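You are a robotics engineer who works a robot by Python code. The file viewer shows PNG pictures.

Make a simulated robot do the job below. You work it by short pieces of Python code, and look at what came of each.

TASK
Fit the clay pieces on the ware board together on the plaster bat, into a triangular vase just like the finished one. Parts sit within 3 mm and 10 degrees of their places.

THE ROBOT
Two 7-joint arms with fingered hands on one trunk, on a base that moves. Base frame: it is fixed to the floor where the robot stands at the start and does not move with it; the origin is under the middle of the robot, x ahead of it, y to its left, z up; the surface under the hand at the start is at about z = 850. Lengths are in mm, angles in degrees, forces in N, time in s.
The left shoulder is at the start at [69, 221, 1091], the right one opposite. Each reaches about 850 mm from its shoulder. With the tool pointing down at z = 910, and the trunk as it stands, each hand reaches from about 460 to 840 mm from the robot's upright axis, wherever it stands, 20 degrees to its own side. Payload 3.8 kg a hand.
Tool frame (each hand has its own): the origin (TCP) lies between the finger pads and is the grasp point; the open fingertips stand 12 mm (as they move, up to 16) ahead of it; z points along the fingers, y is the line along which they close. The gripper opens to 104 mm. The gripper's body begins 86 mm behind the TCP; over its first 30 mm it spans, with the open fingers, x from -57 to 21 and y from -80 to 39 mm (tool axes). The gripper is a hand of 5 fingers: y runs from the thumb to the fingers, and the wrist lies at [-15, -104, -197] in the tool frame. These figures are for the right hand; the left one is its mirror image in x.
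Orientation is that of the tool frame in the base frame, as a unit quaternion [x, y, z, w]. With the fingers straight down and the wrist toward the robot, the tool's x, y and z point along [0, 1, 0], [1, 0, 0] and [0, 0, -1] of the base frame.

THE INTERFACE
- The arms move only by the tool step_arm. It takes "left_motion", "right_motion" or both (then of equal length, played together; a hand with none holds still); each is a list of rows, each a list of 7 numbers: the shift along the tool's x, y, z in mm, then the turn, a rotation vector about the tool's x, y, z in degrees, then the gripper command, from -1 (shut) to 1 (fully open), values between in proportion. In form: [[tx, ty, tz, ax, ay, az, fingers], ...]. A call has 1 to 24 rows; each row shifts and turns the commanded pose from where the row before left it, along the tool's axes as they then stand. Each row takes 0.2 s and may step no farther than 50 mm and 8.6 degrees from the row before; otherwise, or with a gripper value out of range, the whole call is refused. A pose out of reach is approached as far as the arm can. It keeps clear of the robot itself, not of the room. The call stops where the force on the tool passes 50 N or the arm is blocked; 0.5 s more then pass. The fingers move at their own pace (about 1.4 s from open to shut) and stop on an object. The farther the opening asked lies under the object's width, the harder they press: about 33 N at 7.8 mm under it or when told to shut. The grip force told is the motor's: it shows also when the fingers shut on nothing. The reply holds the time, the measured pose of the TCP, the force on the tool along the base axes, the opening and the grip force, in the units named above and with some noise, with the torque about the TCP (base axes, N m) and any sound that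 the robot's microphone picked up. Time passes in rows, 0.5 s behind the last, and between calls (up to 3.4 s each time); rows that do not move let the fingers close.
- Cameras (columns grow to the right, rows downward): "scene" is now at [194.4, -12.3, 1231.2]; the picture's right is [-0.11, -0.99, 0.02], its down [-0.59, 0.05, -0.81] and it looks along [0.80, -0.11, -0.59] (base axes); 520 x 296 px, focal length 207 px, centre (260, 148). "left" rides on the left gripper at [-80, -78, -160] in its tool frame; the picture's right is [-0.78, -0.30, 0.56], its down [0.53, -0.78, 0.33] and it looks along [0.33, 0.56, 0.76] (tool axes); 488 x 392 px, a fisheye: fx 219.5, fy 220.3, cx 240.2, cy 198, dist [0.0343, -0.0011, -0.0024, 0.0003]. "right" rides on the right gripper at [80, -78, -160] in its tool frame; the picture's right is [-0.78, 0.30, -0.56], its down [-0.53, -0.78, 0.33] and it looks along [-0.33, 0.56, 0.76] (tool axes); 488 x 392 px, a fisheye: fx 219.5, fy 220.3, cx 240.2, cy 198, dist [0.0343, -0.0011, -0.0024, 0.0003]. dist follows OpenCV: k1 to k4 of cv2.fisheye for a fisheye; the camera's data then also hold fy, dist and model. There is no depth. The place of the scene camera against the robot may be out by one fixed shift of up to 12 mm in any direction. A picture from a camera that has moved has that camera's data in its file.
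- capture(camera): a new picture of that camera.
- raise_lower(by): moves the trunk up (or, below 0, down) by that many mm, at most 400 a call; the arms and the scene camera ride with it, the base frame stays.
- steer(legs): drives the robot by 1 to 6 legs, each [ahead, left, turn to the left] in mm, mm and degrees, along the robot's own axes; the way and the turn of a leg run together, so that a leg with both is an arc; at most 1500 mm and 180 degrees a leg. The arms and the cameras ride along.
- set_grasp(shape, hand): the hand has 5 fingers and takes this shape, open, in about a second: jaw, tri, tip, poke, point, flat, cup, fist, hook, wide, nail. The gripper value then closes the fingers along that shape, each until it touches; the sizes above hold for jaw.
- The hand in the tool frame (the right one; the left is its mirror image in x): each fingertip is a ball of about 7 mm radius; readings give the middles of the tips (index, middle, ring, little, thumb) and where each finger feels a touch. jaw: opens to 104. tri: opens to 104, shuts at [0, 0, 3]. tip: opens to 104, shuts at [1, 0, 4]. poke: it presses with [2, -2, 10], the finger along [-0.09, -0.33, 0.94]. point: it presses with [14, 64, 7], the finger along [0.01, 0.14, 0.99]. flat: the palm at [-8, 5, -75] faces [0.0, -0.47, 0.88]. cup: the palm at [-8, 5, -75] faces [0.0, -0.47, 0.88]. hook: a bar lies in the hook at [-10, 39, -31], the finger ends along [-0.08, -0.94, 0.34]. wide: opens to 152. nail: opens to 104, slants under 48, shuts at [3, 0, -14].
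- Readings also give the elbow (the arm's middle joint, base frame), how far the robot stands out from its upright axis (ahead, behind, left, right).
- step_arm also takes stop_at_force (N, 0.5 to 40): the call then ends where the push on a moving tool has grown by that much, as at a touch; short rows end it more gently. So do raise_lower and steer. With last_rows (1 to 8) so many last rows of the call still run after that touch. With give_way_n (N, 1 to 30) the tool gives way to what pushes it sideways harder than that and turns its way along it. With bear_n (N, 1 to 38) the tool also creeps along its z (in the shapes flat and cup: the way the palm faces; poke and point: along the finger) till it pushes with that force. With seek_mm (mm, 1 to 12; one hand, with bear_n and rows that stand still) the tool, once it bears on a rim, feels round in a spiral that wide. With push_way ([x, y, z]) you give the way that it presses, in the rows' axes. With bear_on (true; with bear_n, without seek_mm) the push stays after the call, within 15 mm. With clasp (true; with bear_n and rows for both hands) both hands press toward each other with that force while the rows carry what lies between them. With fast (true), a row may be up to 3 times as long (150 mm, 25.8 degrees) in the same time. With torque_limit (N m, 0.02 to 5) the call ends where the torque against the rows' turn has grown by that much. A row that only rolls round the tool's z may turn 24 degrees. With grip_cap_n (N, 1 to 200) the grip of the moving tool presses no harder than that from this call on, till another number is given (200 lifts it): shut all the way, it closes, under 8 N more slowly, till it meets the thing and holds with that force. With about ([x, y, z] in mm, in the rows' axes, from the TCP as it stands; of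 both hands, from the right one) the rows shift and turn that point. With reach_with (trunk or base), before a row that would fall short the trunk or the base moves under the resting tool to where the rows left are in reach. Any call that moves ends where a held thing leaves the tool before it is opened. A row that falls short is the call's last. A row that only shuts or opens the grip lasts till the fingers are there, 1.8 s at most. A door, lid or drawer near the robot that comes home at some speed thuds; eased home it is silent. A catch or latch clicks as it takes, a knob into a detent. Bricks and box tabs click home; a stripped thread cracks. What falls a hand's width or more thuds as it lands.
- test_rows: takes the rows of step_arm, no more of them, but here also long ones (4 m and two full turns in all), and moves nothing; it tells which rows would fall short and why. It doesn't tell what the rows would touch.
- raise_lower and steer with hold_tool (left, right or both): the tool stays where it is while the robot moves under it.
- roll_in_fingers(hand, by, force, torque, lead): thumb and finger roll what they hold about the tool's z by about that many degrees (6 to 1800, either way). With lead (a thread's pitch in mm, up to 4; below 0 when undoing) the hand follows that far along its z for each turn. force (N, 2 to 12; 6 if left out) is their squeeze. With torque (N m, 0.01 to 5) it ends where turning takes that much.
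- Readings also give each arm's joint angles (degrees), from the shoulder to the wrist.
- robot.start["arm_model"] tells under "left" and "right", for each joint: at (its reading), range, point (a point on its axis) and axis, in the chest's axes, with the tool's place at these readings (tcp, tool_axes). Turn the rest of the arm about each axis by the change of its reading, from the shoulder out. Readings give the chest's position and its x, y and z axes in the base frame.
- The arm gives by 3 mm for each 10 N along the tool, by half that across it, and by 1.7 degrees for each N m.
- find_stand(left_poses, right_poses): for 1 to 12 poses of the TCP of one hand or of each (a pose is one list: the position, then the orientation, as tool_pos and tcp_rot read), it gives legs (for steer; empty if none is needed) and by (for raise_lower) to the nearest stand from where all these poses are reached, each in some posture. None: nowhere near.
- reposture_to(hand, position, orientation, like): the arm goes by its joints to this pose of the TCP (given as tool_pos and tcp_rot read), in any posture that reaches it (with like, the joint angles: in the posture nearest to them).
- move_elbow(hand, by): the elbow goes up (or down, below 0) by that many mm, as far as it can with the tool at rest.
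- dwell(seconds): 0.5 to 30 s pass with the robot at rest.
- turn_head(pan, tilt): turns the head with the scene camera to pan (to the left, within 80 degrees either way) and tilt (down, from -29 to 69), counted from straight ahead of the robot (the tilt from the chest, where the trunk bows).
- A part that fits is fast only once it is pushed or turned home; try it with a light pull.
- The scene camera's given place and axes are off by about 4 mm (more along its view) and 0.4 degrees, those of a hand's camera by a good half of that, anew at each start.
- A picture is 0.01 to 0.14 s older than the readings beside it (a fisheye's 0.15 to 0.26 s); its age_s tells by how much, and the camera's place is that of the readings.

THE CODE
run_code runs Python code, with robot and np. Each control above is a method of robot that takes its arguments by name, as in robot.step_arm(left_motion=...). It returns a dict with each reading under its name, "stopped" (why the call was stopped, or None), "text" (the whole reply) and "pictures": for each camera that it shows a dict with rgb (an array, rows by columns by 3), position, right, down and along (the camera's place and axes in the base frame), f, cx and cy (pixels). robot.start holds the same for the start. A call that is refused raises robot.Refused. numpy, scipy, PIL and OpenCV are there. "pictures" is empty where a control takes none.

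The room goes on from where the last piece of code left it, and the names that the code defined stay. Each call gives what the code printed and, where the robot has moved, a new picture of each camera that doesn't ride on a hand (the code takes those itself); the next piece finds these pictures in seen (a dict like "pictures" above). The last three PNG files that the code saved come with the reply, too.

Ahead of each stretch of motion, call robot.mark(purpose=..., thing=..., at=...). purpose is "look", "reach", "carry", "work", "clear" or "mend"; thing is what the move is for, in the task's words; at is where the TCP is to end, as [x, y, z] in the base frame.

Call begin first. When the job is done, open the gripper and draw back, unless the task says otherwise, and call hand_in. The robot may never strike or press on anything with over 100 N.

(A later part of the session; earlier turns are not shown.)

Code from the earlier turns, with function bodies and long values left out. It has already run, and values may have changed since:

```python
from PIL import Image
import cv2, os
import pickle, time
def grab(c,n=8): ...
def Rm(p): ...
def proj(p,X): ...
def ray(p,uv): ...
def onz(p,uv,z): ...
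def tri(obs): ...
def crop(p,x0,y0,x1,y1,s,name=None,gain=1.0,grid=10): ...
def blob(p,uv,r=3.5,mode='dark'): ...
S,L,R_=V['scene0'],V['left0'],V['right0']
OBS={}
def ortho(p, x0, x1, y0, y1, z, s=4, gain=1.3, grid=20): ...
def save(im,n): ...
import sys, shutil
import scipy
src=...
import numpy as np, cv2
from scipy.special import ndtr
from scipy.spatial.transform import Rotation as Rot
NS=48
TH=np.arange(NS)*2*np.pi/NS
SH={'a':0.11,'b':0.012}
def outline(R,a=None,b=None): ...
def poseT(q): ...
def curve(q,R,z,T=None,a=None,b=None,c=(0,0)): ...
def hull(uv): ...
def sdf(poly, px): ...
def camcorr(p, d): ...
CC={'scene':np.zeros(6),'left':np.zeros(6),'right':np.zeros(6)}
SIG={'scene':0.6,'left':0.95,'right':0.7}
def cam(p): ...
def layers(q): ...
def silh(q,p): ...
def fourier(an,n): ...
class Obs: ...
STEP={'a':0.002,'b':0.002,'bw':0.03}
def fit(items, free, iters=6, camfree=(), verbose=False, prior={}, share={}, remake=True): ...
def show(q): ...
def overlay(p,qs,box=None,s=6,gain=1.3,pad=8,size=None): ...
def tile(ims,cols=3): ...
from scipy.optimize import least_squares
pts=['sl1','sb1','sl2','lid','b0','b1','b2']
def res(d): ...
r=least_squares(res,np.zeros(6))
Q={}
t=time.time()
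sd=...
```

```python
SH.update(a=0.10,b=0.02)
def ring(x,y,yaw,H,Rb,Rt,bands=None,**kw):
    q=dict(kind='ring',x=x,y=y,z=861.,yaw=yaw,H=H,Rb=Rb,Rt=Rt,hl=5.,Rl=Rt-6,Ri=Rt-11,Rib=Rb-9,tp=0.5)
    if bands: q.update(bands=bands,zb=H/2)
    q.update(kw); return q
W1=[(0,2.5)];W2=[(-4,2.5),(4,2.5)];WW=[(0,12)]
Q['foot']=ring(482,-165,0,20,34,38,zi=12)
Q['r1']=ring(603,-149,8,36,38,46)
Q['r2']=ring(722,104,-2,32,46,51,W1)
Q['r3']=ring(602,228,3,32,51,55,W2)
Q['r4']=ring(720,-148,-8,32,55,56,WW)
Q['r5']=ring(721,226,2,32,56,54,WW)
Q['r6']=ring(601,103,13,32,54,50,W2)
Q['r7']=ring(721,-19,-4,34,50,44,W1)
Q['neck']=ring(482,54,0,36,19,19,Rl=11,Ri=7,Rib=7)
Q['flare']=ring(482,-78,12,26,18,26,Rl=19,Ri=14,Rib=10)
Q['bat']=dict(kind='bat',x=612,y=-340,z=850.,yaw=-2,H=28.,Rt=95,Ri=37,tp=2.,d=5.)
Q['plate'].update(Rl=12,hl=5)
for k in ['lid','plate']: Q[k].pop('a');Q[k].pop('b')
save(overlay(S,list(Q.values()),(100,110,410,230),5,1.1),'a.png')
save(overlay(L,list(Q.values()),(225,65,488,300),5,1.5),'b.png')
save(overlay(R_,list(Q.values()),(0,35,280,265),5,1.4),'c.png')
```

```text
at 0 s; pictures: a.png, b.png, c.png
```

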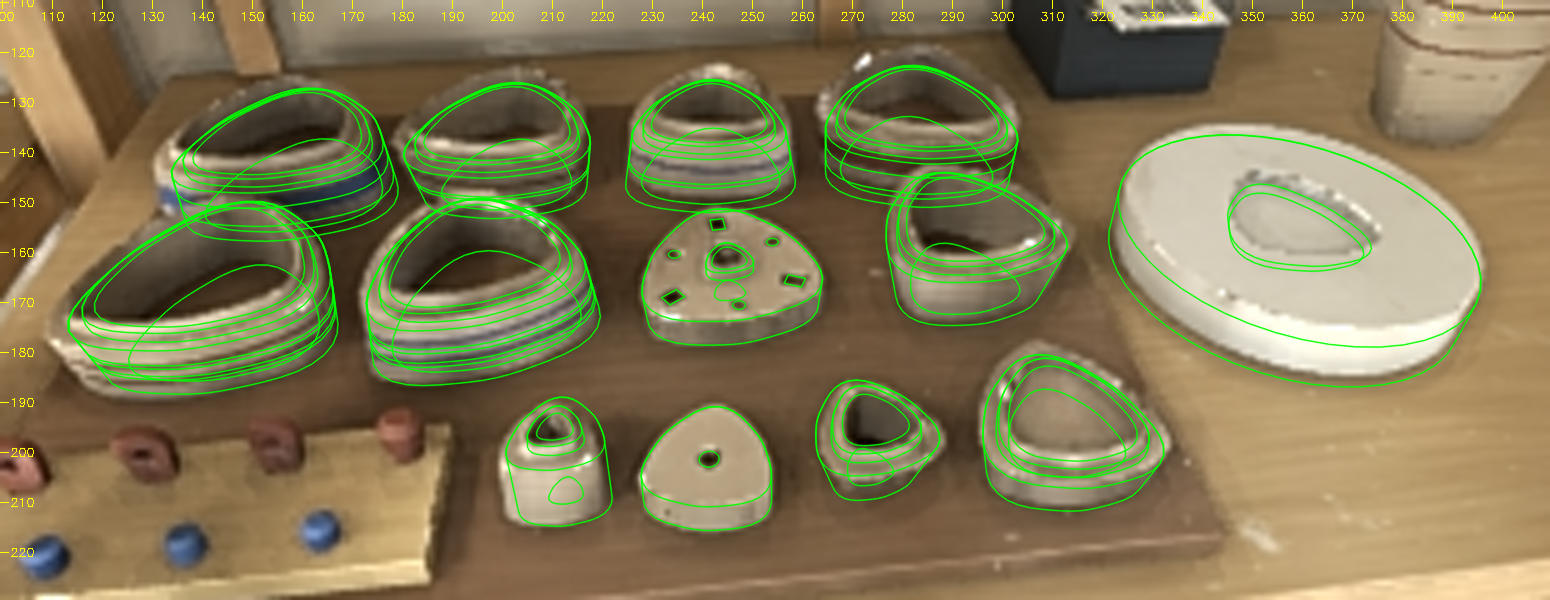

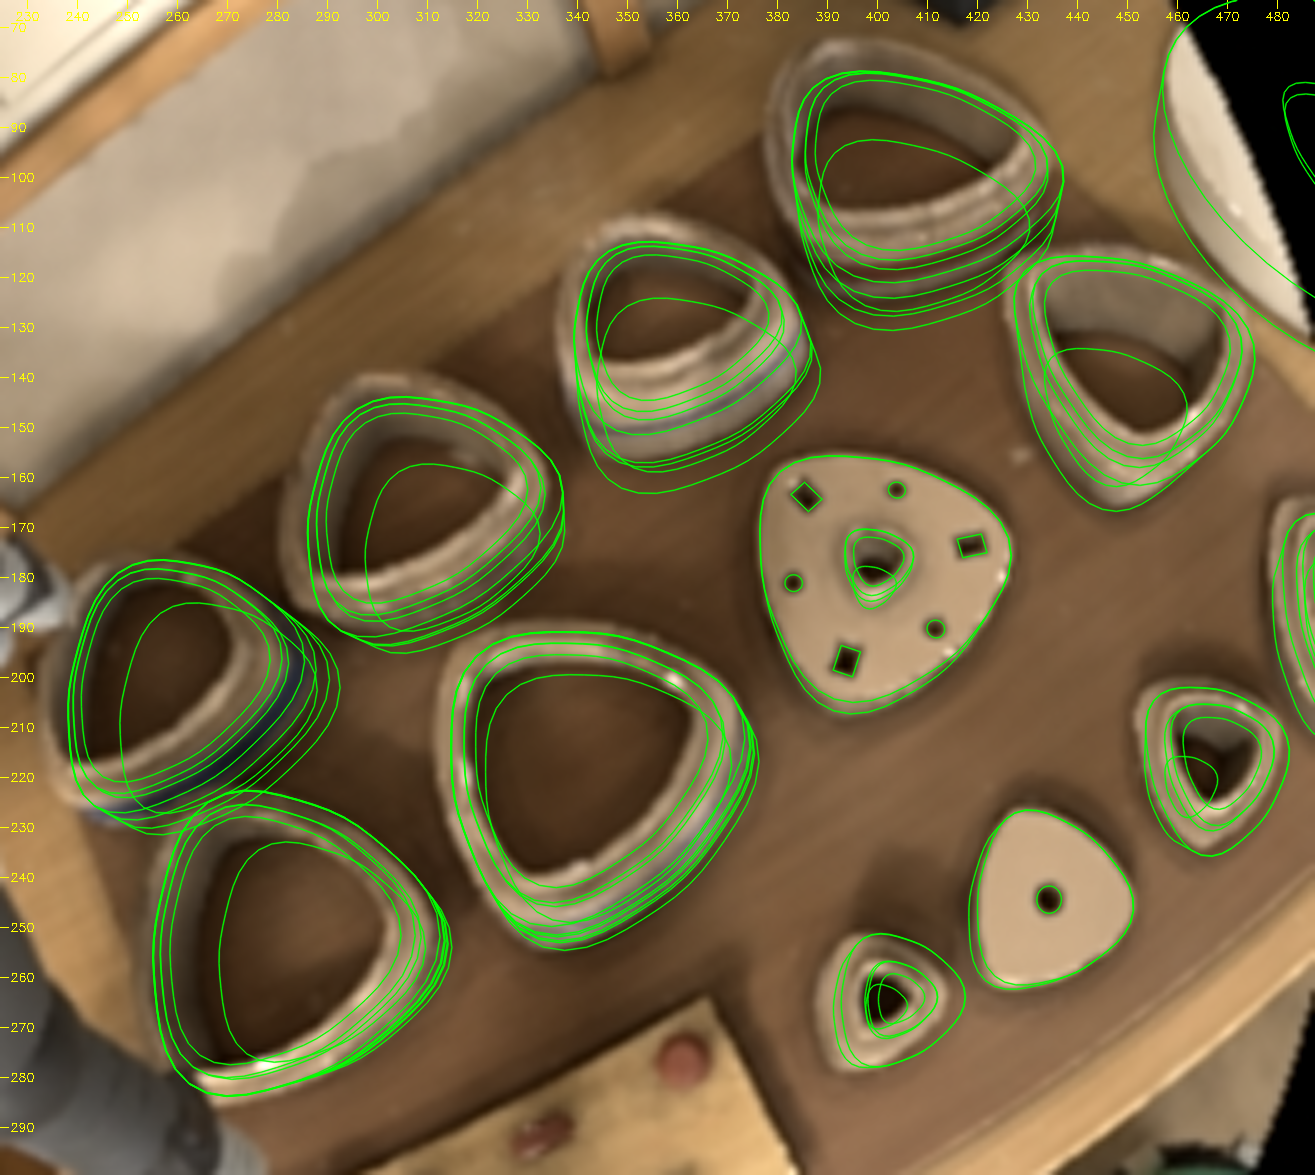

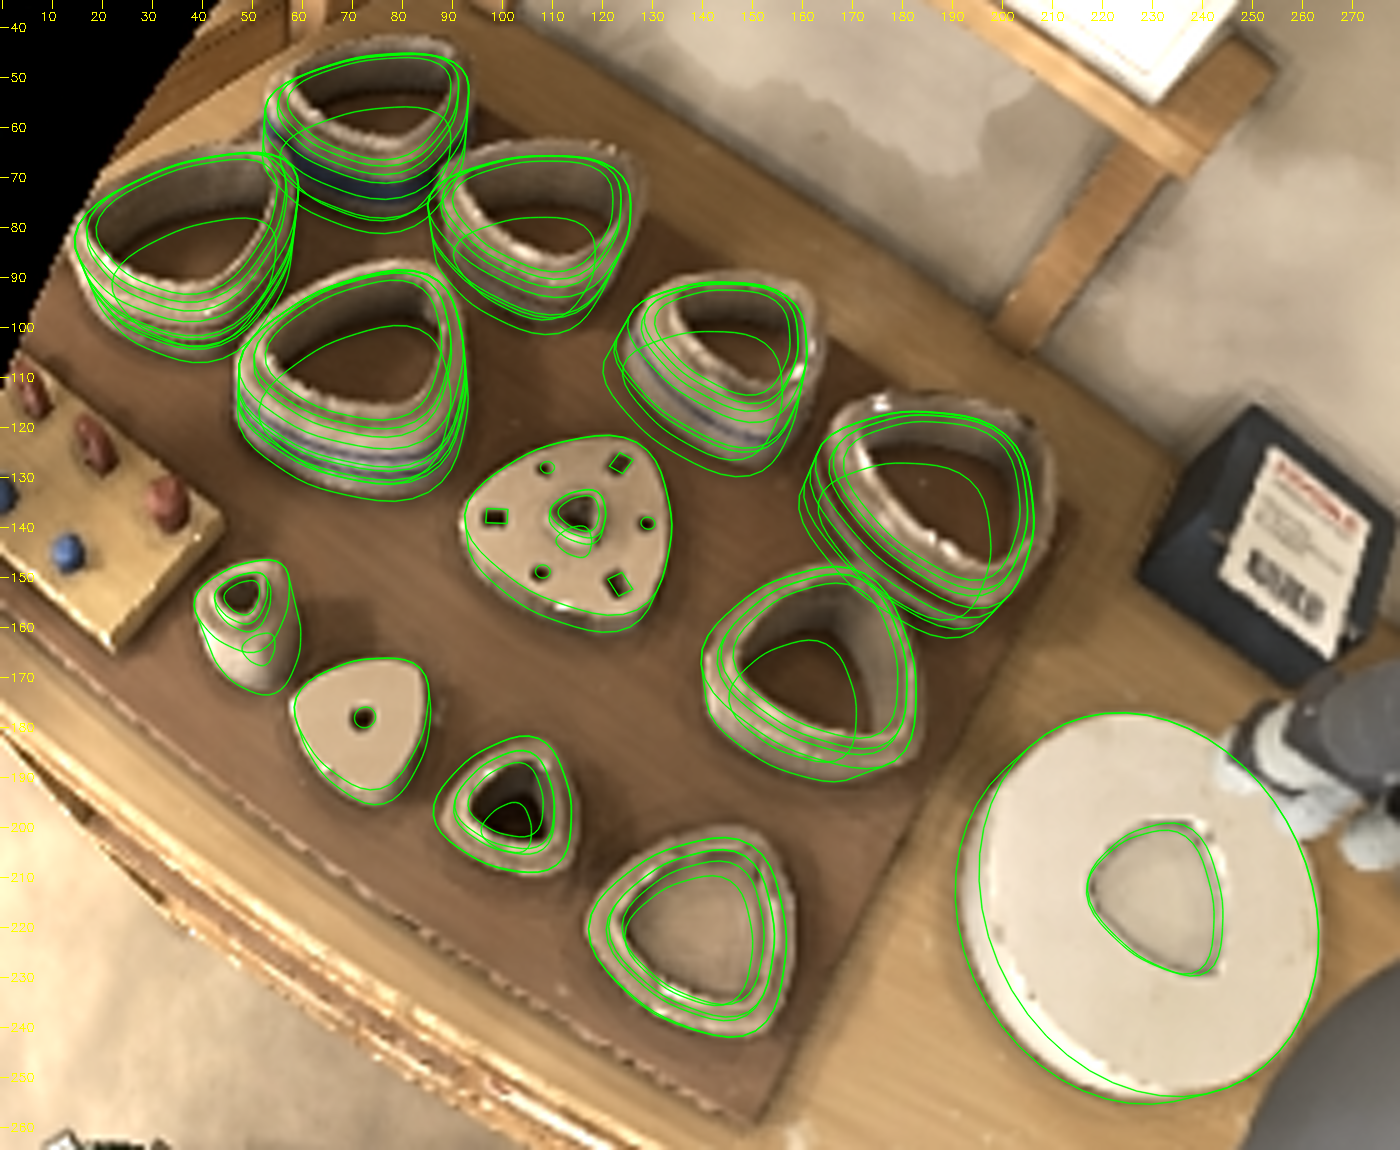

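```python
def polymask(p,polys):
    m=np.zeros(p['rgb'].shape[:2],np.uint8)
    for po in polys: cv2.fillPoly(m,[np.array(po,np.int32)],1)
    return m>0
L['mask']=polymask(L,[[(200,165),(230,168),(243,183),(238,193),(220,205),(238,245),(254,272),(270,280),(283,300),(270,316),(200,310)]])
R_['mask']=polymask(R_,[[(238,186),(248,172),(290,150),(330,300),(240,300),(246,255),(262,233),(290,220),(265,210),(250,202)]])
for k in ['r2','r4','r5','r7']: Q[k]['x']+=11; Q[k]['y']+=1
Q['r5']['y']+=5
for k in ['r3','r6','r1']: Q[k]['x']+=3
Q['r3']['y']+=3; Q['neck']['y']+=2.5
for k in ['r1','r2','r3','r4','r5','r6','r7']: Q[k]['H']+=1
def occl(k,p,pool):
    c=cam(p)['position']; d=lambda q: np.hypot(q['x']-c[0],q['y']-c[1])
    return [Q[j] for j in pool if j!=k and d(Q[j])<d(Q[k]) and np.hypot(Q[j]['x']-Q[k]['x'],Q[j]['y']-Q[k]['y'])<200]
RK=['foot','r1','r2','r3','r4','r5','r6','r7','neck','flare']
ALL=RK+['lid','plate','bat']
def itemsfor(keys,views,pool=ALL): return [(Q[k],[(p,occl(k,p,pool)) for p in views]) for k in keys]
t=time.time()
for k in RK:
    fit(itemsfor([k],[S,L,R_]),[['x','y','yaw']],iters=6)
    fr=['x','y','yaw','H','Rb','Rt','Rl','Ri','Rib']+(['zb'] if 'bands' in Q[k] else [])
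    fit(itemsfor([k],[S,L,R_]),[fr],iters=9)
    print(k,show(Q[k]))
fit(itemsfor(['bat'],[S,R_]),[['x','y','yaw','z','H','Rt','Ri']],iters=12); print(show(Q['bat']))
print(time.time()-t)
save(overlay(S,list(Q.values()),(100,110,410,230),5,1.1),'a.png')
save(overlay(L,list(Q.values()),(225,65,488,300),5,1.5),'b.png')
save(overlay(R_,list(Q.values()),(0,35,280,265),5,1.4),'c.png')
```

```text
foot {'x': 484.9, 'y': -165.3, 'z': 861.0, 'yaw': 0.8, 'H': 21.8, 'Rb': 32.9, 'Rt': 40.0, 'hl': 5.0, 'Rl': 35.1, 'Ri': 28.8, 'Rib': 23.6, 'tp': 0.5, 'zi': 12.0}
r1 {'x': 606.5, 'y': -150.8, 'z': 861.0, 'yaw': 14.9, 'H': 37.0, 'Rb': 37.8, 'Rt': 47.3, 'hl': 5.0, 'Rl': 38.9, 'Ri': 35.1, 'Rib': 34.4, 'tp': 0.5}
r2 {'x': 734.1, 'y': 106.7, 'z': 861.0, 'yaw': -9.3, 'H': 34.7, 'Rb': 46.5, 'Rt': 54.1, 'hl': 5.0, 'Rl': 44.0, 'Ri': 40.5, 'Rib': 44.1, 'tp': 0.5, 'zb': 16.1}
r3 {'x': 603.8, 'y': 234.0, 'z': 861.0, 'yaw': 6.0, 'H': 34.6, 'Rb': 52.5, 'Rt': 58.0, 'hl': 5.0, 'Rl': 49.2, 'Ri': 45.4, 'Rib': 51.3, 'tp': 0.5, 'zb': 13.8}
r4 {'x': 731.4, 'y': -148.1, 'z': 861.0, 'yaw': -10.4, 'H': 36.9, 'Rb': 56.1, 'Rt': 60.5, 'hl': 5.0, 'Rl': 51.5, 'Ri': 43.2, 'Rib': 56.0, 'tp': 0.5, 'zb': 18.3}
r5 {'x': 735.4, 'y': 236.8, 'z': 861.0, 'yaw': -0.8, 'H': 31.0, 'Rb': 57.7, 'Rt': 54.5, 'hl': 5.0, 'Rl': 48.0, 'Ri': 42.7, 'Rib': 53.0, 'tp': 0.5, 'zb': 11.0}
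r6 {'x': 605.1, 'y': 105.4, 'z': 861.0, 'yaw': 14.9, 'H': 32.4, 'Rb': 54.5, 'Rt': 51.6, 'hl': 5.0, 'Rl': 44.3, 'Ri': 37.8, 'Rib': 49.4, 'tp': 0.5, 'zb': 14.8}
r7 {'x': 734.3, 'y': -21.4, 'z': 861.0, 'yaw': -9.3, 'H': 34.4, 'Rb': 47.9, 'Rt': 46.4, 'hl': 5.0, 'Rl': 39.3, 'Ri': 30.1, 'Rib': 37.9, 'tp': 0.5, 'zb': 17.2}
neck {'x': 484.4, 'y': 58.2, 'z': 861.0, 'yaw': 0.8, 'H': 32.9, 'Rb': 20.0, 'Rt': 18.4, 'hl': 5.0, 'Rl': 11.6, 'Ri': 7.5, 'Rib': 8.6, 'tp': 0.5}
flare {'x': 485.8, 'y': -80.4, 'z': 861.0, 'yaw': 13.5, 'H': 19.8, 'Rb': 21.8, 'Rt': 26.3, 'hl': 5.0, 'Rl': 18.3, 'Ri': 15.5, 'Rib': 12.8, 'tp': 0.5}
{'x': 607.6, 'y': -337.1, 'z': 860.0, 'yaw': -2.2, 'H': 30.7, 'Rt': 90.6, 'Ri': 36.5, 'tp': 2.0, 'd': 5.0}
35.941741704940796
at 0 s; pictures: a.png, b.png, c.png
```

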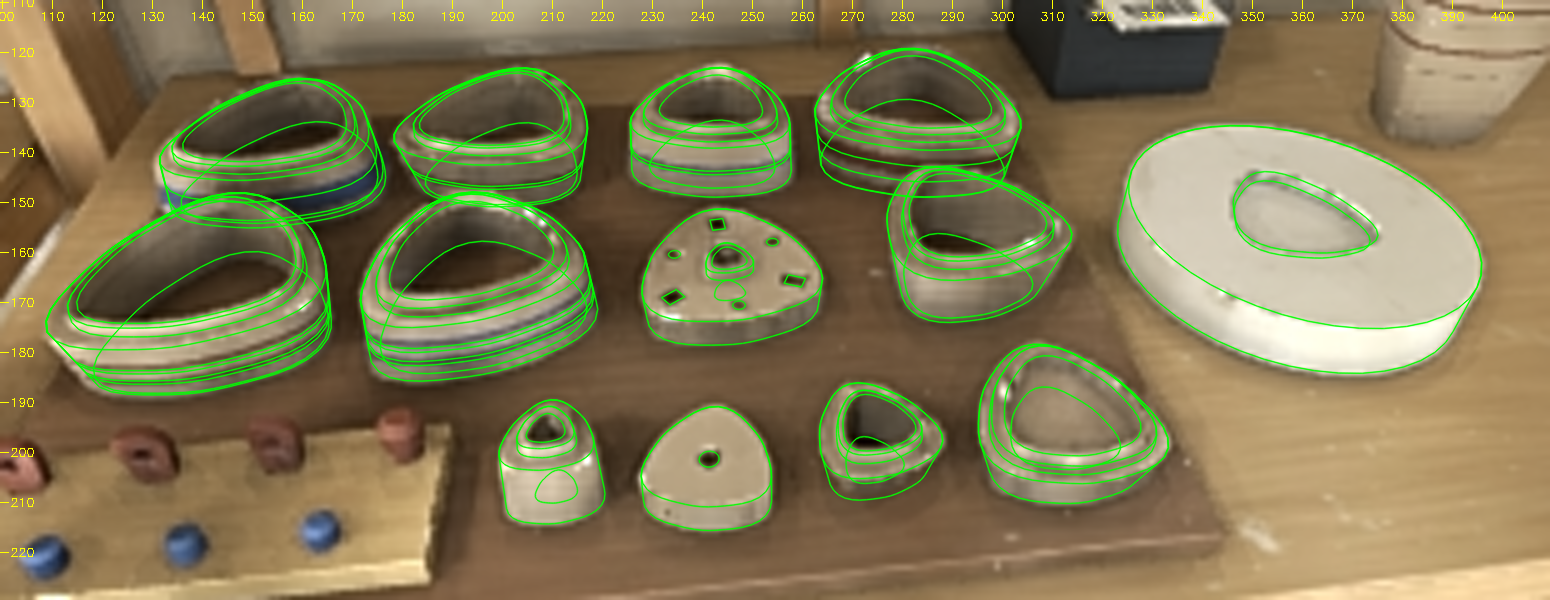

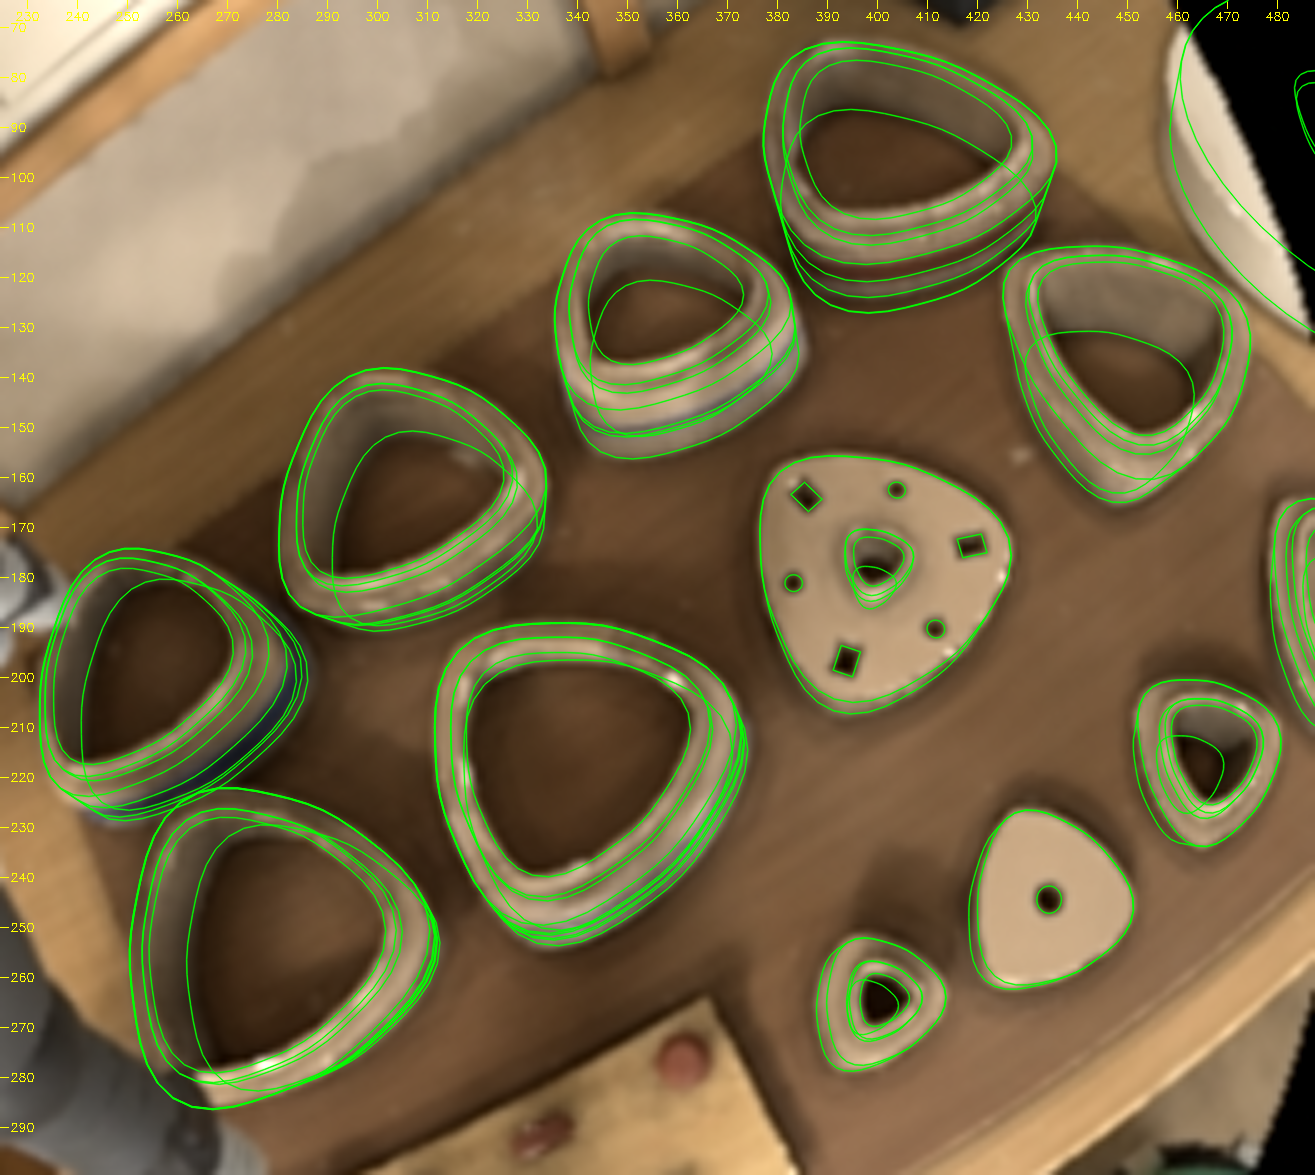

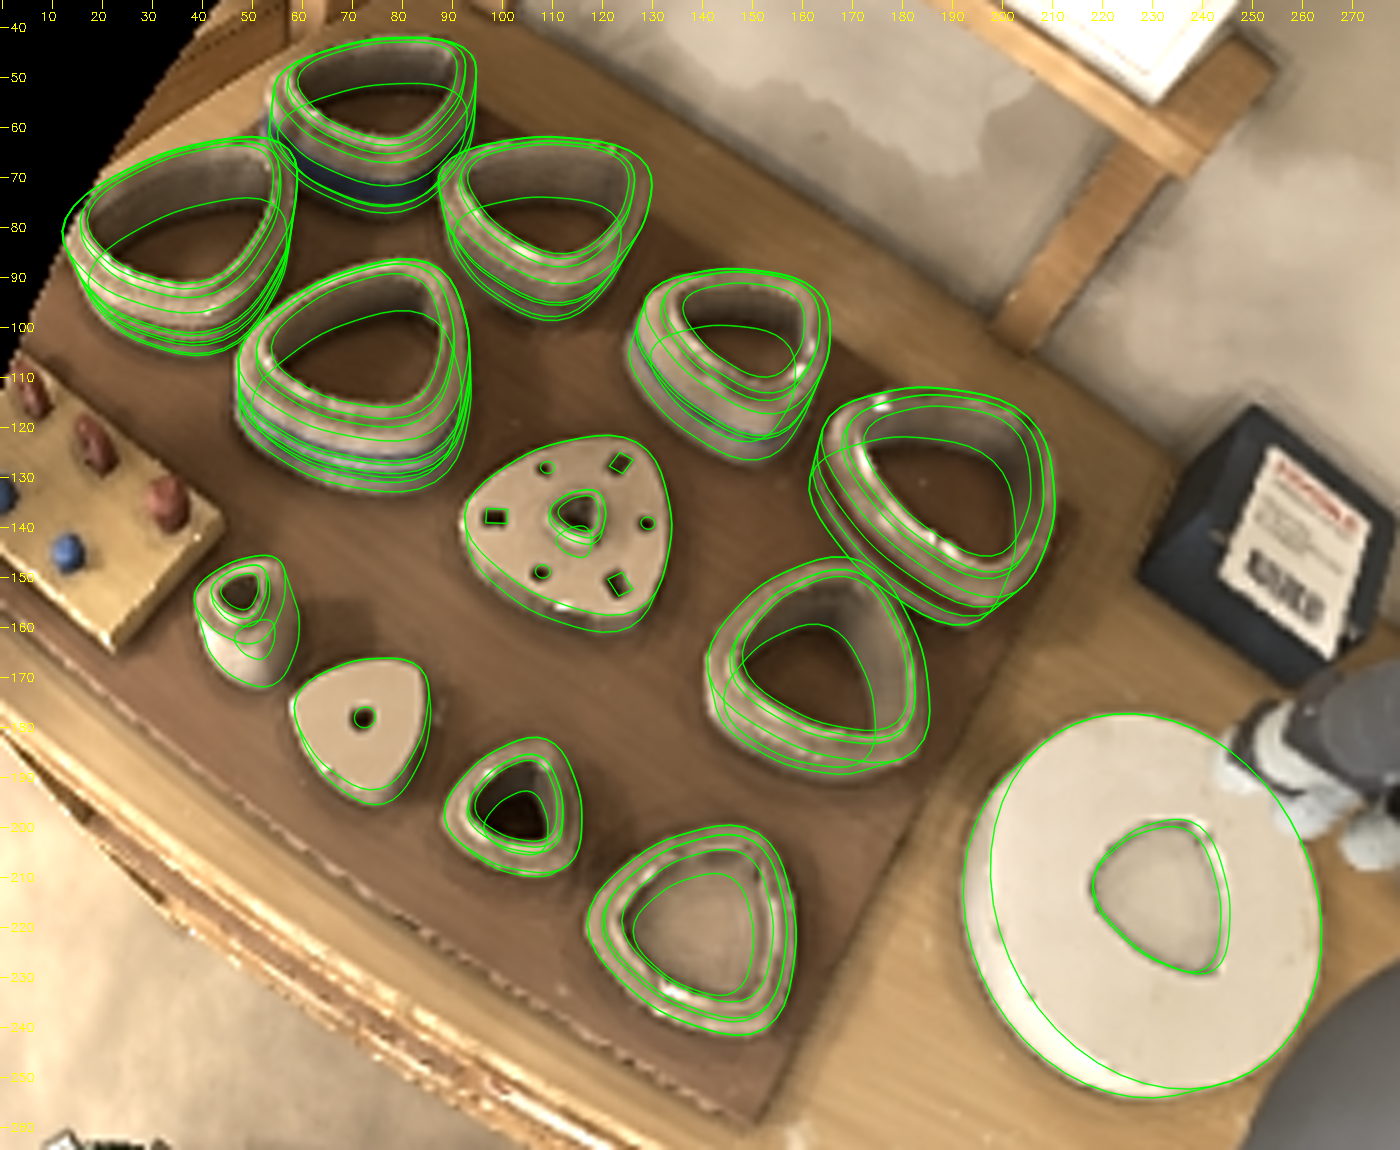

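```python
rad=dict(foot=(33,39),r1=(39,47),r2=(47,53),r3=(53,57.5),r4=(57.5,58),r5=(58,55),r6=(55,50),r7=(50,45))
for k,(a,b) in rad.items():
    Q[k].update(Rb=a,Rt=b,Rl=b-7,Ri=b-12.5,Rib=a-7)
    if k!='foot': Q[k]['H']=33.
    if 'bands' in Q[k]: Q[k]['zb']=15.
Q['plate']['z']=Q['lid']['z']=861.; Q['plate']['H']=16.5; Q['lid']['H']=15.5
Q['bat'].update(z=851,H=32,x=611,y=-340,Rt=92); Q['bat']['prior']={'z':(850,2)}
seq=['foot','r1','r2','r3','r4','r5','r6','r7','plate']
keys=ALL
free=[];share={}
for i,k in enumerate(keys):
    q=Q[k]
    f=['x','y','yaw','z','H']
    if q['kind']=='ring': f+=['Rb','Rt','Rl','Ri','Rib','hl']+(['zb'] if 'bands' in q else []); share[(i,'hl')]='hl'
    if k=='plate': f+=['Rb','Rt','rl','rb','Ri']
    if k=='lid': f+=['Rb','Rt']
    if k=='bat': f+=['Rt','Ri']
    else: share[(i,'z')]='z'
    if k in seq:
        j=seq.index(k); share[(i,'Rb')]='R%d'%j; share[(i,'Rt')]='R%d'%(j+1)
    free.append(f)
Q['plate']['Rb']=45.
t=time.time()
sd,O=fit(itemsfor(keys,[S,L,R_]),free,iters=15,camfree=['scene','left','right'],share=share)
print(time.time()-t)
for k in keys: print(k,show(Q[k]))
print({k:v.round(2) for k,v in CC.items()})
save(overlay(S,list(Q.values()),(100,110,410,230),5,1.1),'a.png')
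save(overlay(R_,list(Q.values()),(0,35,280,265),5,1.4),'c.png')
```

```text
88.26470971107483
foot {'x': 480.3, 'y': -164.6, 'z': 868.9, 'yaw': 1.2, 'H': 14.5, 'Rb': 37.5, 'Rt': 39.6, 'hl': 6.5, 'Rl': 30.9, 'Ri': 28.7, 'Rib': 23.3, 'tp': 0.5, 'zi': 12.0}
r1 {'x': 598.1, 'y': -150.0, 'z': 868.9, 'yaw': 15.4, 'H': 30.7, 'Rb': 39.6, 'Rt': 46.8, 'hl': 6.5, 'Rl': 39.9, 'Ri': 34.8, 'Rib': 32.4, 'tp': 0.5}
r2 {'x': 722.8, 'y': 104.7, 'z': 868.9, 'yaw': -9.1, 'H': 29.9, 'Rb': 46.8, 'Rt': 53.0, 'hl': 6.5, 'Rl': 42.4, 'Ri': 40.1, 'Rib': 41.1, 'tp': 0.5, 'zb': 12.5}
r3 {'x': 594.5, 'y': 229.8, 'z': 868.9, 'yaw': 5.9, 'H': 29.8, 'Rb': 53.0, 'Rt': 56.7, 'hl': 6.5, 'Rl': 48.4, 'Ri': 44.7, 'Rib': 49.0, 'tp': 0.5, 'zb': 12.2}
r4 {'x': 722.4, 'y': -148.6, 'z': 868.9, 'yaw': -14.4, 'H': 29.8, 'Rb': 56.7, 'Rt': 59.9, 'hl': 6.5, 'Rl': 48.9, 'Ri': 42.8, 'Rib': 51.8, 'tp': 0.5, 'zb': 8.4}
r5 {'x': 724.9, 'y': 233.2, 'z': 868.9, 'yaw': -0.3, 'H': 26.0, 'Rb': 59.9, 'Rt': 54.0, 'hl': 6.5, 'Rl': 44.7, 'Ri': 41.8, 'Rib': 48.4, 'tp': 0.5, 'zb': 9.2}
r6 {'x': 595.9, 'y': 103.2, 'z': 868.9, 'yaw': 14.9, 'H': 29.8, 'Rb': 54.0, 'Rt': 50.0, 'hl': 6.5, 'Rl': 44.4, 'Ri': 37.4, 'Rib': 47.5, 'tp': 0.5, 'zb': 12.6}
r7 {'x': 724.5, 'y': -21.7, 'z': 868.9, 'yaw': -9.1, 'H': 27.9, 'Rb': 50.0, 'Rt': 45.4, 'hl': 6.5, 'Rl': 38.6, 'Ri': 30.3, 'Rib': 46.2, 'tp': 0.5, 'zb': 13.5}
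neck {'x': 477.2, 'y': 56.2, 'z': 868.9, 'yaw': -0.7, 'H': 28.0, 'Rb': 19.8, 'Rt': 18.0, 'hl': 6.5, 'Rl': 10.1, 'Ri': 7.8, 'Rib': 9.1, 'tp': 0.5}
flare {'x': 478.7, 'y': -80.3, 'z': 868.9, 'yaw': 14.1, 'H': 15.3, 'Rb': 25.6, 'Rt': 26.0, 'hl': 6.5, 'Rl': 18.8, 'Ri': 15.7, 'Rib': 11.8, 'tp': 0.5}
lid {'x': 473.5, 'y': -8.3, 'z': 868.9, 'yaw': -9.7, 'H': 12.3, 'Rb': 27.3, 'Rt': 26.3, 'rh': 4.2}
plate {'x': 596.9, 'y': -23.6, 'z': 868.9, 'yaw': 6.5, 'H': 12.6, 'Rb': 45.4, 'Rt': 44.6, 'hl': 5.0, 'Rl': 12.0, 'Ri': 8.6, 'Rib': 8.0, 'rl': 35.8, 'hx': 4.7, 'hy': 3.6, 'rb': 30.3, 'rh': 3.1}
bat {'x': 606.1, 'y': -337.8, 'z': 856.6, 'yaw': -5.6, 'H': 29.9, 'Rt': 91.1, 'Ri': 37.2, 'tp': 2.0, 'd': 5.0}
{'scene': array([-4.22,  4.35, -3.25, -0.28, -0.07,  0.21]), 'left': array([ 3.52,  3.3 , -3.44, -0.29,  0.14,  0.08]), 'right': array([ 1.12, -0.56, -1.6 , -0.32, -0.34, -0.33])}
at 0 s; pictures: a.png, c.png
```

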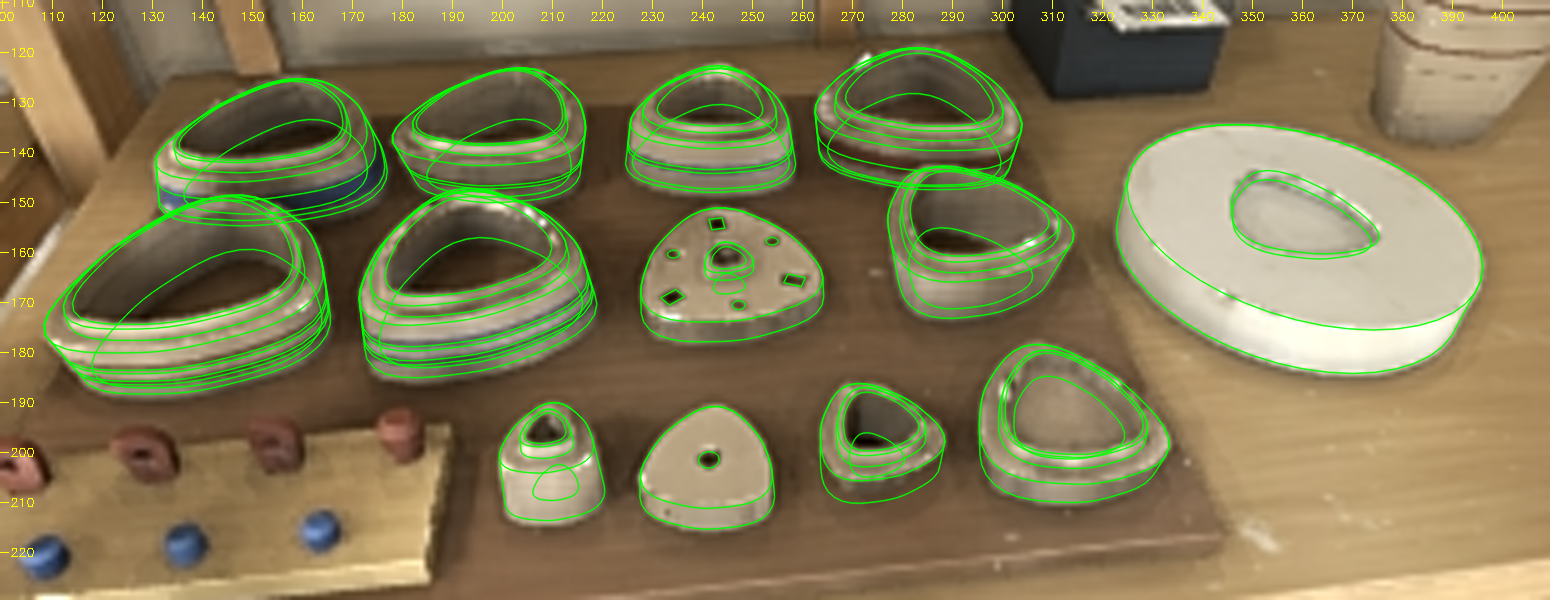

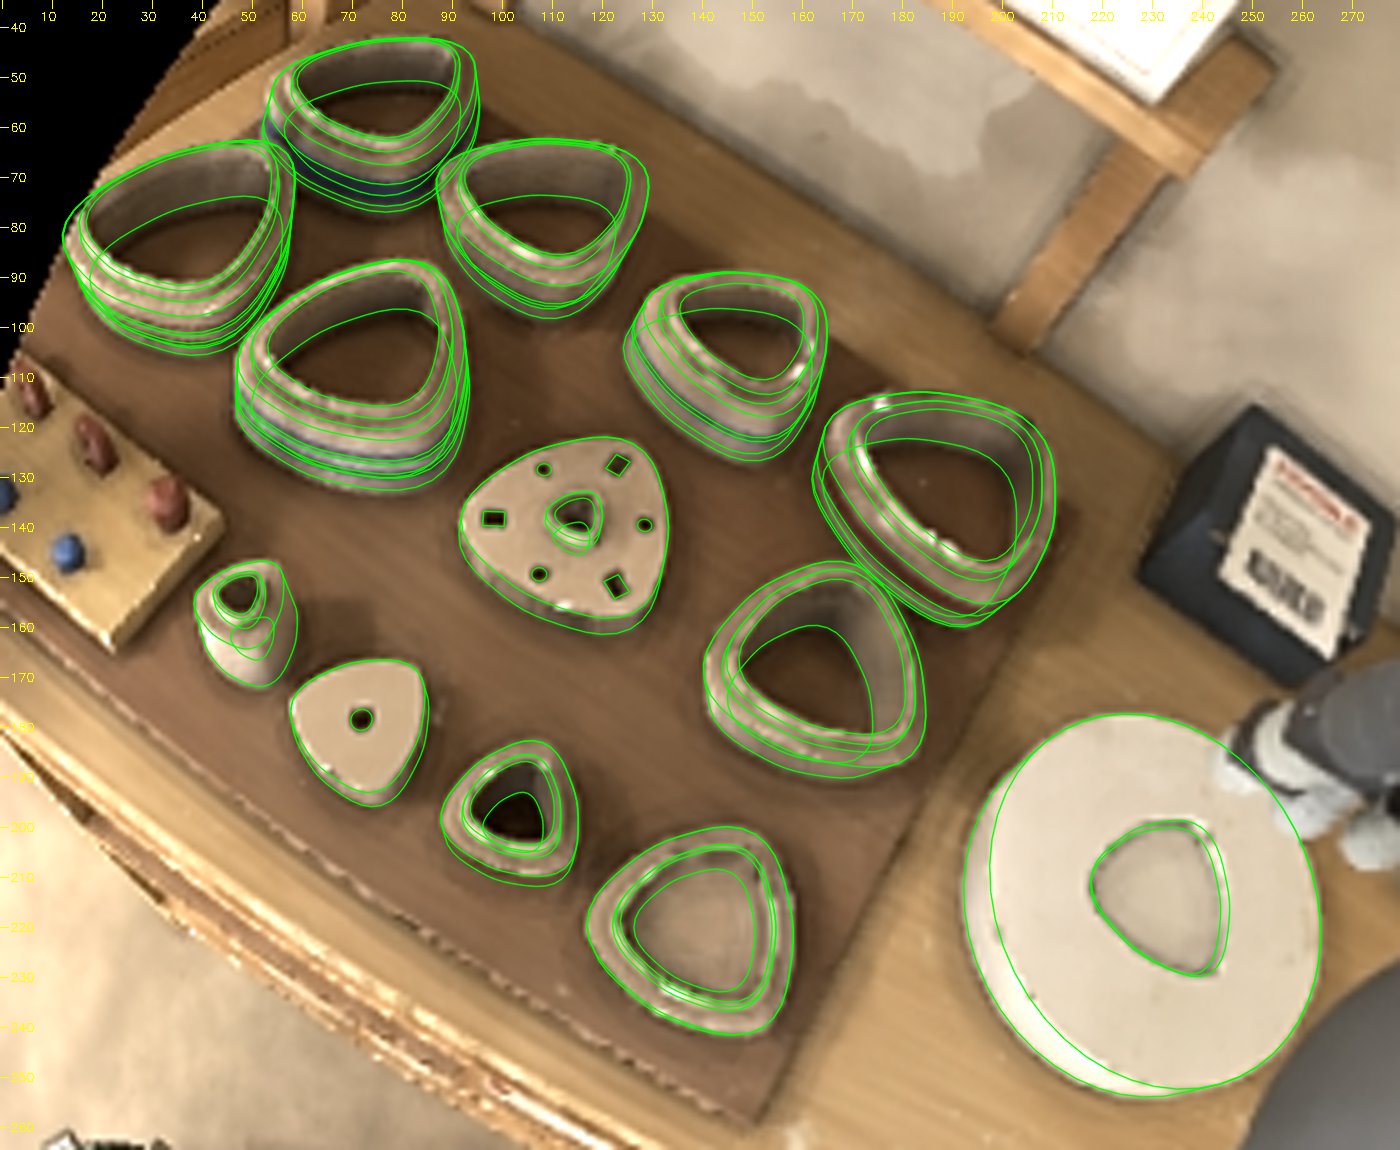

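```python
CC['left']=np.zeros(6);CC['right']=np.zeros(6);CC['scene']=np.array([-5.65,3.45,-4.49,0,0,0])
for i in range(4):
    r=robot.capture(camera='right'); p=r['pictures']['right']; print(p['position'],p['along'],list(r.keys()))
def Rdown(phi):
    c,s=np.cos(np.radians(phi)),np.sin(np.radians(phi))
    return np.array([[-s,c,0],[c,s,0],[0,0,-1.]]).T
def pose7(x,y,z,phi): return [x,y,z]+list(Rot.from_matrix(Rdown(phi)).as_quat())
AM=robot.start['arm_model']
def fk(h,qd,chest,all=False):
    m=AM[h]; T=np.eye(4); pts=[]
    for j in range(7):
        a=np.array(m['axis'][j]); a/=np.linalg.norm(a); p=np.array(m['point'][j])
        pts.append((chest@T@np.r_[p,1])[:3])
        R=Rot.from_rotvec(a*np.radians(qd[j]-m['at'][j])).as_matrix(); M=np.eye(4); M[:3,:3]=R; M[:3,3]=p-R@p; T=T@M
    E=np.eye(4); E[:3,:3]=np.array(m['tool_axes']).T; E[:3,3]=m['tcp']
    return (chest@T@E,np.array(pts)) if all else chest@T@E
def chestT(r):
    T=np.eye(4); T[:3,:3]=np.array(r['chest axes']).T; T[:3,3]=r['chest position']; return T
CH0=chestT(robot.start)
print(fk('right',robot.start['right_joint angles'],CH0).round(2))
def ik(h,pos,R,chest,q0,wq=0.02):
    rg=np.array(AM[h]['range']); q0=np.clip(np.array(q0,float),rg[:,0]+2.1,rg[:,1]-2.1)
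    def f(q):
        T=fk(h,q,chest); return np.r_[T[:3,3]-pos,np.degrees(Rot.from_matrix(T[:3,:3]@R.T).as_rotvec())*3,(q-q0)*wq]
    r=least_squares(f,q0,bounds=(rg[:,0]+2,rg[:,1]-2),max_nfev=40); return r.x,np.linalg.norm(r.fun[:6])
for h,ps in [('right',[(482,-165,880,0),(610,-340,900,-3)]),('right',[(730,105,885,51),(610,-340,960,57)]),('right',[(730,105,885,51),(610,-340,960,-63)]),('right',[(730,235,885,0),(610,-340,1060,-3)]),('right',[(600,233,885,6),(610,-340,1000,-3)]),
 ('left',[(600,233,885,-54),(610,-340,1000,-63)]),('left',[(730,235,885,-60),(610,-340,1060,-63)]),('right',[(610,-340,1260,-3)]),('right',[(610,-340,1180,-3),(600,-22,875,6)])]:
    r=robot.find_stand(**{h+'_poses':[pose7(*p) for p in ps]}); print(h,ps,r['text'])
```

```text
[ 357.2 -160.2 1297.8] [ 0.5554 -0.3345 -0.7614] ['stopped', 'text', 'taken', 'pictures']
[ 357.2 -160.2 1297.8] [ 0.5554 -0.3345 -0.7614] ['stopped', 'text', 'taken', 'pictures']
[ 357.2 -160.2 1297.8] [ 0.5554 -0.3345 -0.7614] ['stopped', 'text', 'taken', 'pictures']
[ 357.2 -160.2 1297.8] [ 0.5554 -0.3345 -0.7614] ['stopped', 'text', 'taken', 'pictures']
[[-0.00000e+00  1.00000e+00  0.00000e+00  4.35020e+02]
 [ 1.00000e+00  0.00000e+00 -0.00000e+00 -2.40780e+02]
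 [-0.00000e+00  0.00000e+00 -1.00000e+00  1.14031e+03]
 [ 0.00000e+00  0.00000e+00  0.00000e+00  1.00000e+00]]
right [(482, -165, 880, 0), (610, -340, 900, -3)] legs: []
by: 0.0
right [(730, 105, 885, 51), (610, -340, 960, 57)] legs: [[75.0, 75.0, 0.0], [0.0, 0.0, 15.0]]
by: 0.0
right [(730, 105, 885, 51), (610, -340, 960, -63)] legs: [[75.0, 75.0, 0.0], [0.0, 0.0, 15.0]]
by: 0.0
right [(730, 235, 885, 0), (610, -340, 1060, -3)] legs: [[75.0, 150.0, 0.0], [0.0, 0.0, 15.0]]
by: 0.0
right [(600, 233, 885, 6), (610, -340, 1000, -3)] legs: [[75.0, 75.0, 0.0]]
by: 0.0
left [(600, 233, 885, -54), (610, -340, 1000, -63)] legs: [[75.0, -150.0, 0.0], [0.0, 0.0, -15.0]]
by: 0.0
left [(730, 235, 885, -60), (610, -340, 1060, -63)] legs: [[75.0, -75.0, 0.0], [0.0, 0.0, -30.0]]
by: 0.0
right [(610, -340, 1260, -3)] legs: [[75.0, 0.0, 0.0]]
by: 100.0
right [(610, -340, 1180, -3), (600, -22, 875, 6)] legs: [[75.0, 0.0, 0.0]]
by: 0.0
at 0 s; pictures: scene
```

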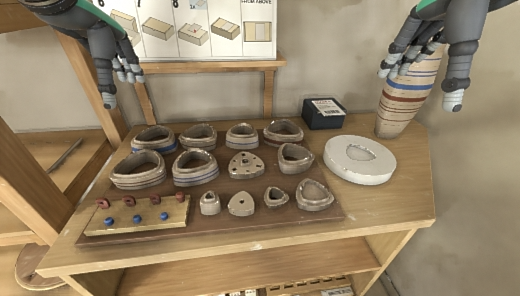

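```python
ARM={h:dict(ax=np.array(AM[h]['axis'])/np.linalg.norm(AM[h]['axis'],axis=1)[:,None],pt=np.array(AM[h]['point']),at=np.array(AM[h]['at']),rg=np.array(AM[h]['range']),R=np.array(AM[h]['tool_axes']).T,t=np.array(AM[h]['tcp'])) for h in AM}
def skew(a): return np.array([[0,-a[2],a[1]],[a[2],0,-a[0]],[-a[1],a[0],0]])
def fkb(h,q):
    # batch, chest frame. q: N,7
    m=ARM[h]; N=len(q); R=np.tile(np.eye(3),(N,1,1)); t=np.zeros((N,3)); ax=[];pt=[]
    for j in range(7):
        ax.append(R@m['ax'][j]); pt.append(R@m['pt'][j]+t)
        K=skew(m['ax'][j]); an=np.radians(q[:,j]-m['at'][j])[:,None,None]; Rj=np.eye(3)+np.sin(an)*K+(1-np.cos(an))*(K@K)
        t=t+np.einsum('nij,nj->ni',R,m['pt'][j]-Rj@m['pt'][j]); R=R@Rj
    return R@m['R'],R@m['t']+t,np.stack(ax,1),np.stack(pt,1)
def ikb(h,P,Rt,q,iters=60,marg=3):
    m=ARM[h]; q=q.copy(); lo=m['rg'][:,0]+marg; hi=m['rg'][:,1]-marg; q=np.clip(q,lo,hi)
    for it in range(iters):
        R,t,ax,pt=fkb(h,q); e=np.c_[P-t,Rot.from_matrix(Rt@R.transpose(0,2,1)).as_rotvec()*200]
        J=np.concatenate([np.cross(ax,t[:,None]-pt),ax*200],2).transpose(0,2,1)
        act=np.ones_like(q)
        for k in range(2):
            Ja=J*act[:,None]; dq=np.einsum('nij,ni->nj',Ja,np.linalg.solve(Ja@Ja.transpose(0,2,1)+100*np.eye(6),e[...,None])[...,0])
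            act=act*~(((q<=lo+1e-6)&(dq<0))|((q>=hi-1e-6)&(dq>0)))
        dq=np.degrees(dq); dq/=np.maximum(1,np.abs(dq).max(1,keepdims=True)/12); q=np.clip(q+dq,lo,hi)
    return q,np.linalg.norm(e,axis=1),pt
def standT(bx,by,hd,dz):
    T=np.eye(4); T[:3,:3]=Rot.from_euler('z',hd,degrees=True).as_matrix(); T[:3,3]=[bx,by,dz]; return T@CH0
def reach(h,poses,C,q0=None,marg=4):
    Ci=np.linalg.inv(C); P=np.array([p[:3] for p in poses])@Ci[:3,:3].T+Ci[:3,3]; Rt=np.array([Ci[:3,:3]@Rdown(p[3]) for p in poses])
    q0=np.tile(ARM[h]['at'] if q0 is None else q0,(len(poses),1)); return ikb(h,P,Rt,q0,marg=marg)
PH=list(range(-120,121,15))
def table(h,C,pts,marg=4):
    poses=[(x,y,z,ph) for n,(x,y,z) in pts.items() for ph in PH]
    q,e,pt=reach(h,poses,C,marg=marg); e=e.reshape(len(pts),-1)
    for n,row in zip(pts,e):
        ok=[ph for ph,v in zip(PH,row) if v<1.5]; print('   ',h[0],n,(min(ok),max(ok)) if ok else '-', '' if not ok or len(ok)==(max(ok)-min(ok))//15+1 else ok,end=';')
    print()
ptsR=dict(foot=(484,-165,876),r1=(605,-150,882),r4=(730,-148,882),r7=(733,-21,882),r2=(733,106,882),r6=(604,105,882),plate=(605,-23,870),neck=(483,58,885),flare=(485,-80,875),lid=(480,-8,870),b900=(610,-340,900),b1000=(610,-340,1000),b1100=(610,-340,1100),b1180=(610,-340,1180),b1270=(610,-340,1270))
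ptsL=dict(r2=(733,106,882),r3=(603,233,882),r5=(733,236,882),r6=(604,105,882),r7=(733,-21,882),bead=(458,145,880),lug=(499,260,885),plate=(605,-23,885),neck=(483,58,885),b950=(610,-340,950),b1030=(610,-340,1030),b1130=(610,-340,1130))
for st in [(0,0,0,0),(80,-130,0,0),(80,-130,0,100),(60,-60,-20,50),(70,170,0,50)]:
    print(st); C=standT(*st); table('right',C,ptsR if st[1]<100 else {**ptsR,**ptsL}); table('left',C,ptsL)
```

```text
(0, 0, 0, 0)
    r foot (-120, 30) ;    r r1 (-120, 30) ;    r r4 (-60, 15) ;    r r7 (-30, 15) ;    r r2 - ;    r r6 (-45, 45) ;    r plate (-90, 45) ;    r neck (-120, 60) ;    r flare (-120, 45) ;    r lid (-120, 60) ;    r b900 (-120, 0) ;    r b1000 (-120, 0) ;    r b1100 (-105, 0) ;    r b1180 (-90, 0) ;    r b1270 (-60, -15) ;
    l r2 (-60, 45) ;    l r3 (-120, 120) ;    l r5 (-45, 60) ;    l r6 (-120, 120) ;    l r7 (-45, 15) ;    l bead (-120, 105) ;    l lug (-120, 120) ;    l plate (-120, 75) ;    l neck (-120, 105) ;    l b950 - ;    l b1030 - ;    l b1130 - ;
(80, -130, 0, 0)
    r foot (-120, 60) ;    r r1 (-120, 45) ;    r r4 (-75, 30) ;    r r7 (-30, 30) ;    r r2 - ;    r r6 (0, 60) ;    r plate (-60, 60) ;    r neck (-30, 75) ;    r flare (-120, 60) ;    r lid (-75, 120) [-75, -60, -45, -30, -15, 0, 15, 30, 45, 60, 75, 120];    r b900 (-120, 30) ;    r b1000 (-120, 30) ;    r b1100 (-105, 30) ;    r b1180 (-90, 30) ;    r b1270 (-60, 15) ;
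    l r2 (-90, 105) ;    l r3 (-120, 120) ;    l r5 (-75, 120) ;    l r6 (-120, 120) ;    l r7 (-90, 90) ;    l bead (-120, 90) [-120, -105, -90, -75, -60, -45, 75, 90];    l lug (-120, 120) ;    l plate (-120, 120) ;    l neck (-120, 90) [-120, -105, -90, -75, -60, -45, 60, 75, 90];    l b950 (-105, 0) ;    l b1030 (-105, 0) ;    l b1130 (-75, -15) ;
(80, -130, 0, 100)
    r foot (-120, 60) ;    r r1 (-120, 45) ;    r r4 (-60, 30) ;    r r7 (-15, 30) ;    r r2 - ;    r r6 (15, 60) ;    r plate (-60, 60) ;    r neck (-30, 75) ;    r flare (-120, 75) ;    r lid (-75, 75) ;    r b900 (-120, 30) ;    r b1000 (-120, 30) ;    r b1100 (-120, 30) ;    r b1180 (-105, 30) ;    r b1270 (-90, 30) ;
    l r2 (-90, 105) ;    l r3 (-120, 120) ;    l r5 (-60, 105) ;    l r6 (-120, 120) ;    l r7 (-90, 90) ;    l bead (-120, 90) [-120, -105, -90, -75, -60, -45, -30, 60, 75, 90];    l lug (-120, 120) ;    l plate (-120, 120) ;    l neck (-120, 75) [-120, -105, -90, -75, -60, -45, -30, 30, 45, 60, 75];    l b950 (-105, 0) ;    l b1030 (-105, 0) ;    l b1130 (-105, 0) ;
(60, -60, -20, 50)
    r foot (-120, 45) ;    r r1 (-75, 30) ;    r r4 (-15, 15) ;    r r7 - ;    r r2 - ;    r r6 - ;    r plate (-30, 45) ;    r neck (0, 60) ;    r flare (-90, 90) [-90, -75, -60, -45, -30, -15, 0, 15, 30, 45, 60, 90];    r lid (-45, 60) ;    r b900 (-120, 15) ;    r b1000 (-120, 15) ;    r b1100 (-105, 15) ;    r b1180 (-90, 15) ;    r b1270 (-75, 0) ;
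    l r2 (-120, 120) ;    l r3 (-120, 120) ;    l r5 (-105, 120) ;    l r6 (-120, 90) ;    l r7 (-120, 120) ;    l bead (-120, -75) ;    l lug (-120, 90) [-120, -105, -90, -75, -60, -45, -30, -15, 90];    l plate (-120, 90) ;    l neck (-120, 60) [-120, -105, -90, -75, 60];    l b950 (-120, 30) ;    l b1030 (-120, 30) ;    l b1130 (-105, 15) ;
(70, 170, 0, 50)
    r foot (-120, 75) [-120, -105, -90, -75, -60, -45, -15, 0, 15, 30, 45, 60, 75];    r r1 (-120, 15) ;    r r4 (-105, 0) ;    r r7 (-105, 15) ;    r r2 (-75, 30) ;    r r6 (-120, 45) ;    r plate (-120, 30) ;    r neck (-120, 45) [-120, -105, -90, -75, -60, -45, -30, -15, 30, 45];    r flare (-120, 60) [-120, -105, -90, -75, -60, -45, 30, 45, 60];    r lid (-120, 45) [-120, -105, -90, -75, -60, -45, 30, 45];    r b900 (-120, 75) [-120, -105, -90, -75, -60, -45, -30, -15, 30, 45, 60, 75];    r b1000 (-120, 45) [-120, -105, -90, -75, -60, -45, -30, -15, 45];    r b1100 (-120, -15) ;    r b1180 (-105, -15) ;    r b1270 (-90, -30) ;    r r3 (-90, 60) ;    r r5 (-30, 30) ;    r bead (-120, 60) ;    r lug (-120, 75) ;    r b950 (-120, 75) [-120, -105, -90, -75, -60, -45, -30, -15, 45, 60, 75];    r b1030 (-120, -15) ;    r b1130 (-120, -15) ;
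    l r2 (-75, 30) ;    l r3 (-120, 120) ;    l r5 (-90, 75) ;    l r6 (-120, 90) ;    l r7 - ;    l bead (-120, 60) ;    l lug (-120, 75) ;    l plate (-105, 15) ;    l neck (-120, 75) ;    l b950 - ;    l b1030 - ;    l b1130 - ;
at 0 s; pictures: none, as the robot has not moved
```

```python
print('floor line',onz(R_,[(204,312),(190,350),(174,390)],0).round(0))
print('floor line scene',onz(cam(S),[(385,272),(400,294)],0).round(0))
print('corner dirs',ray(R_,np.array([(410,172.),(486,134.)])))
crop(R_,0,170,260,392,6,'a.png',1.6)
crop(L,100,0,400,200,5,'b.png',1.2)
crop(S,0,0,300,130,5,'c.png',1.0)
```

```text
floor line [[ 431. -775.    0.]
 [ 176. -775.    0.]
 [-102. -769.    0.]]
floor line scene [[ 629. -793.    0.]
 [ 520. -808.    0.]]
corner dirs [[ 0.68404839 -0.71760565 -0.13084319]
 [ 0.67659713 -0.70140636  0.22415493]]
at 0 s; pictures: a.png, b.png, c.png
```

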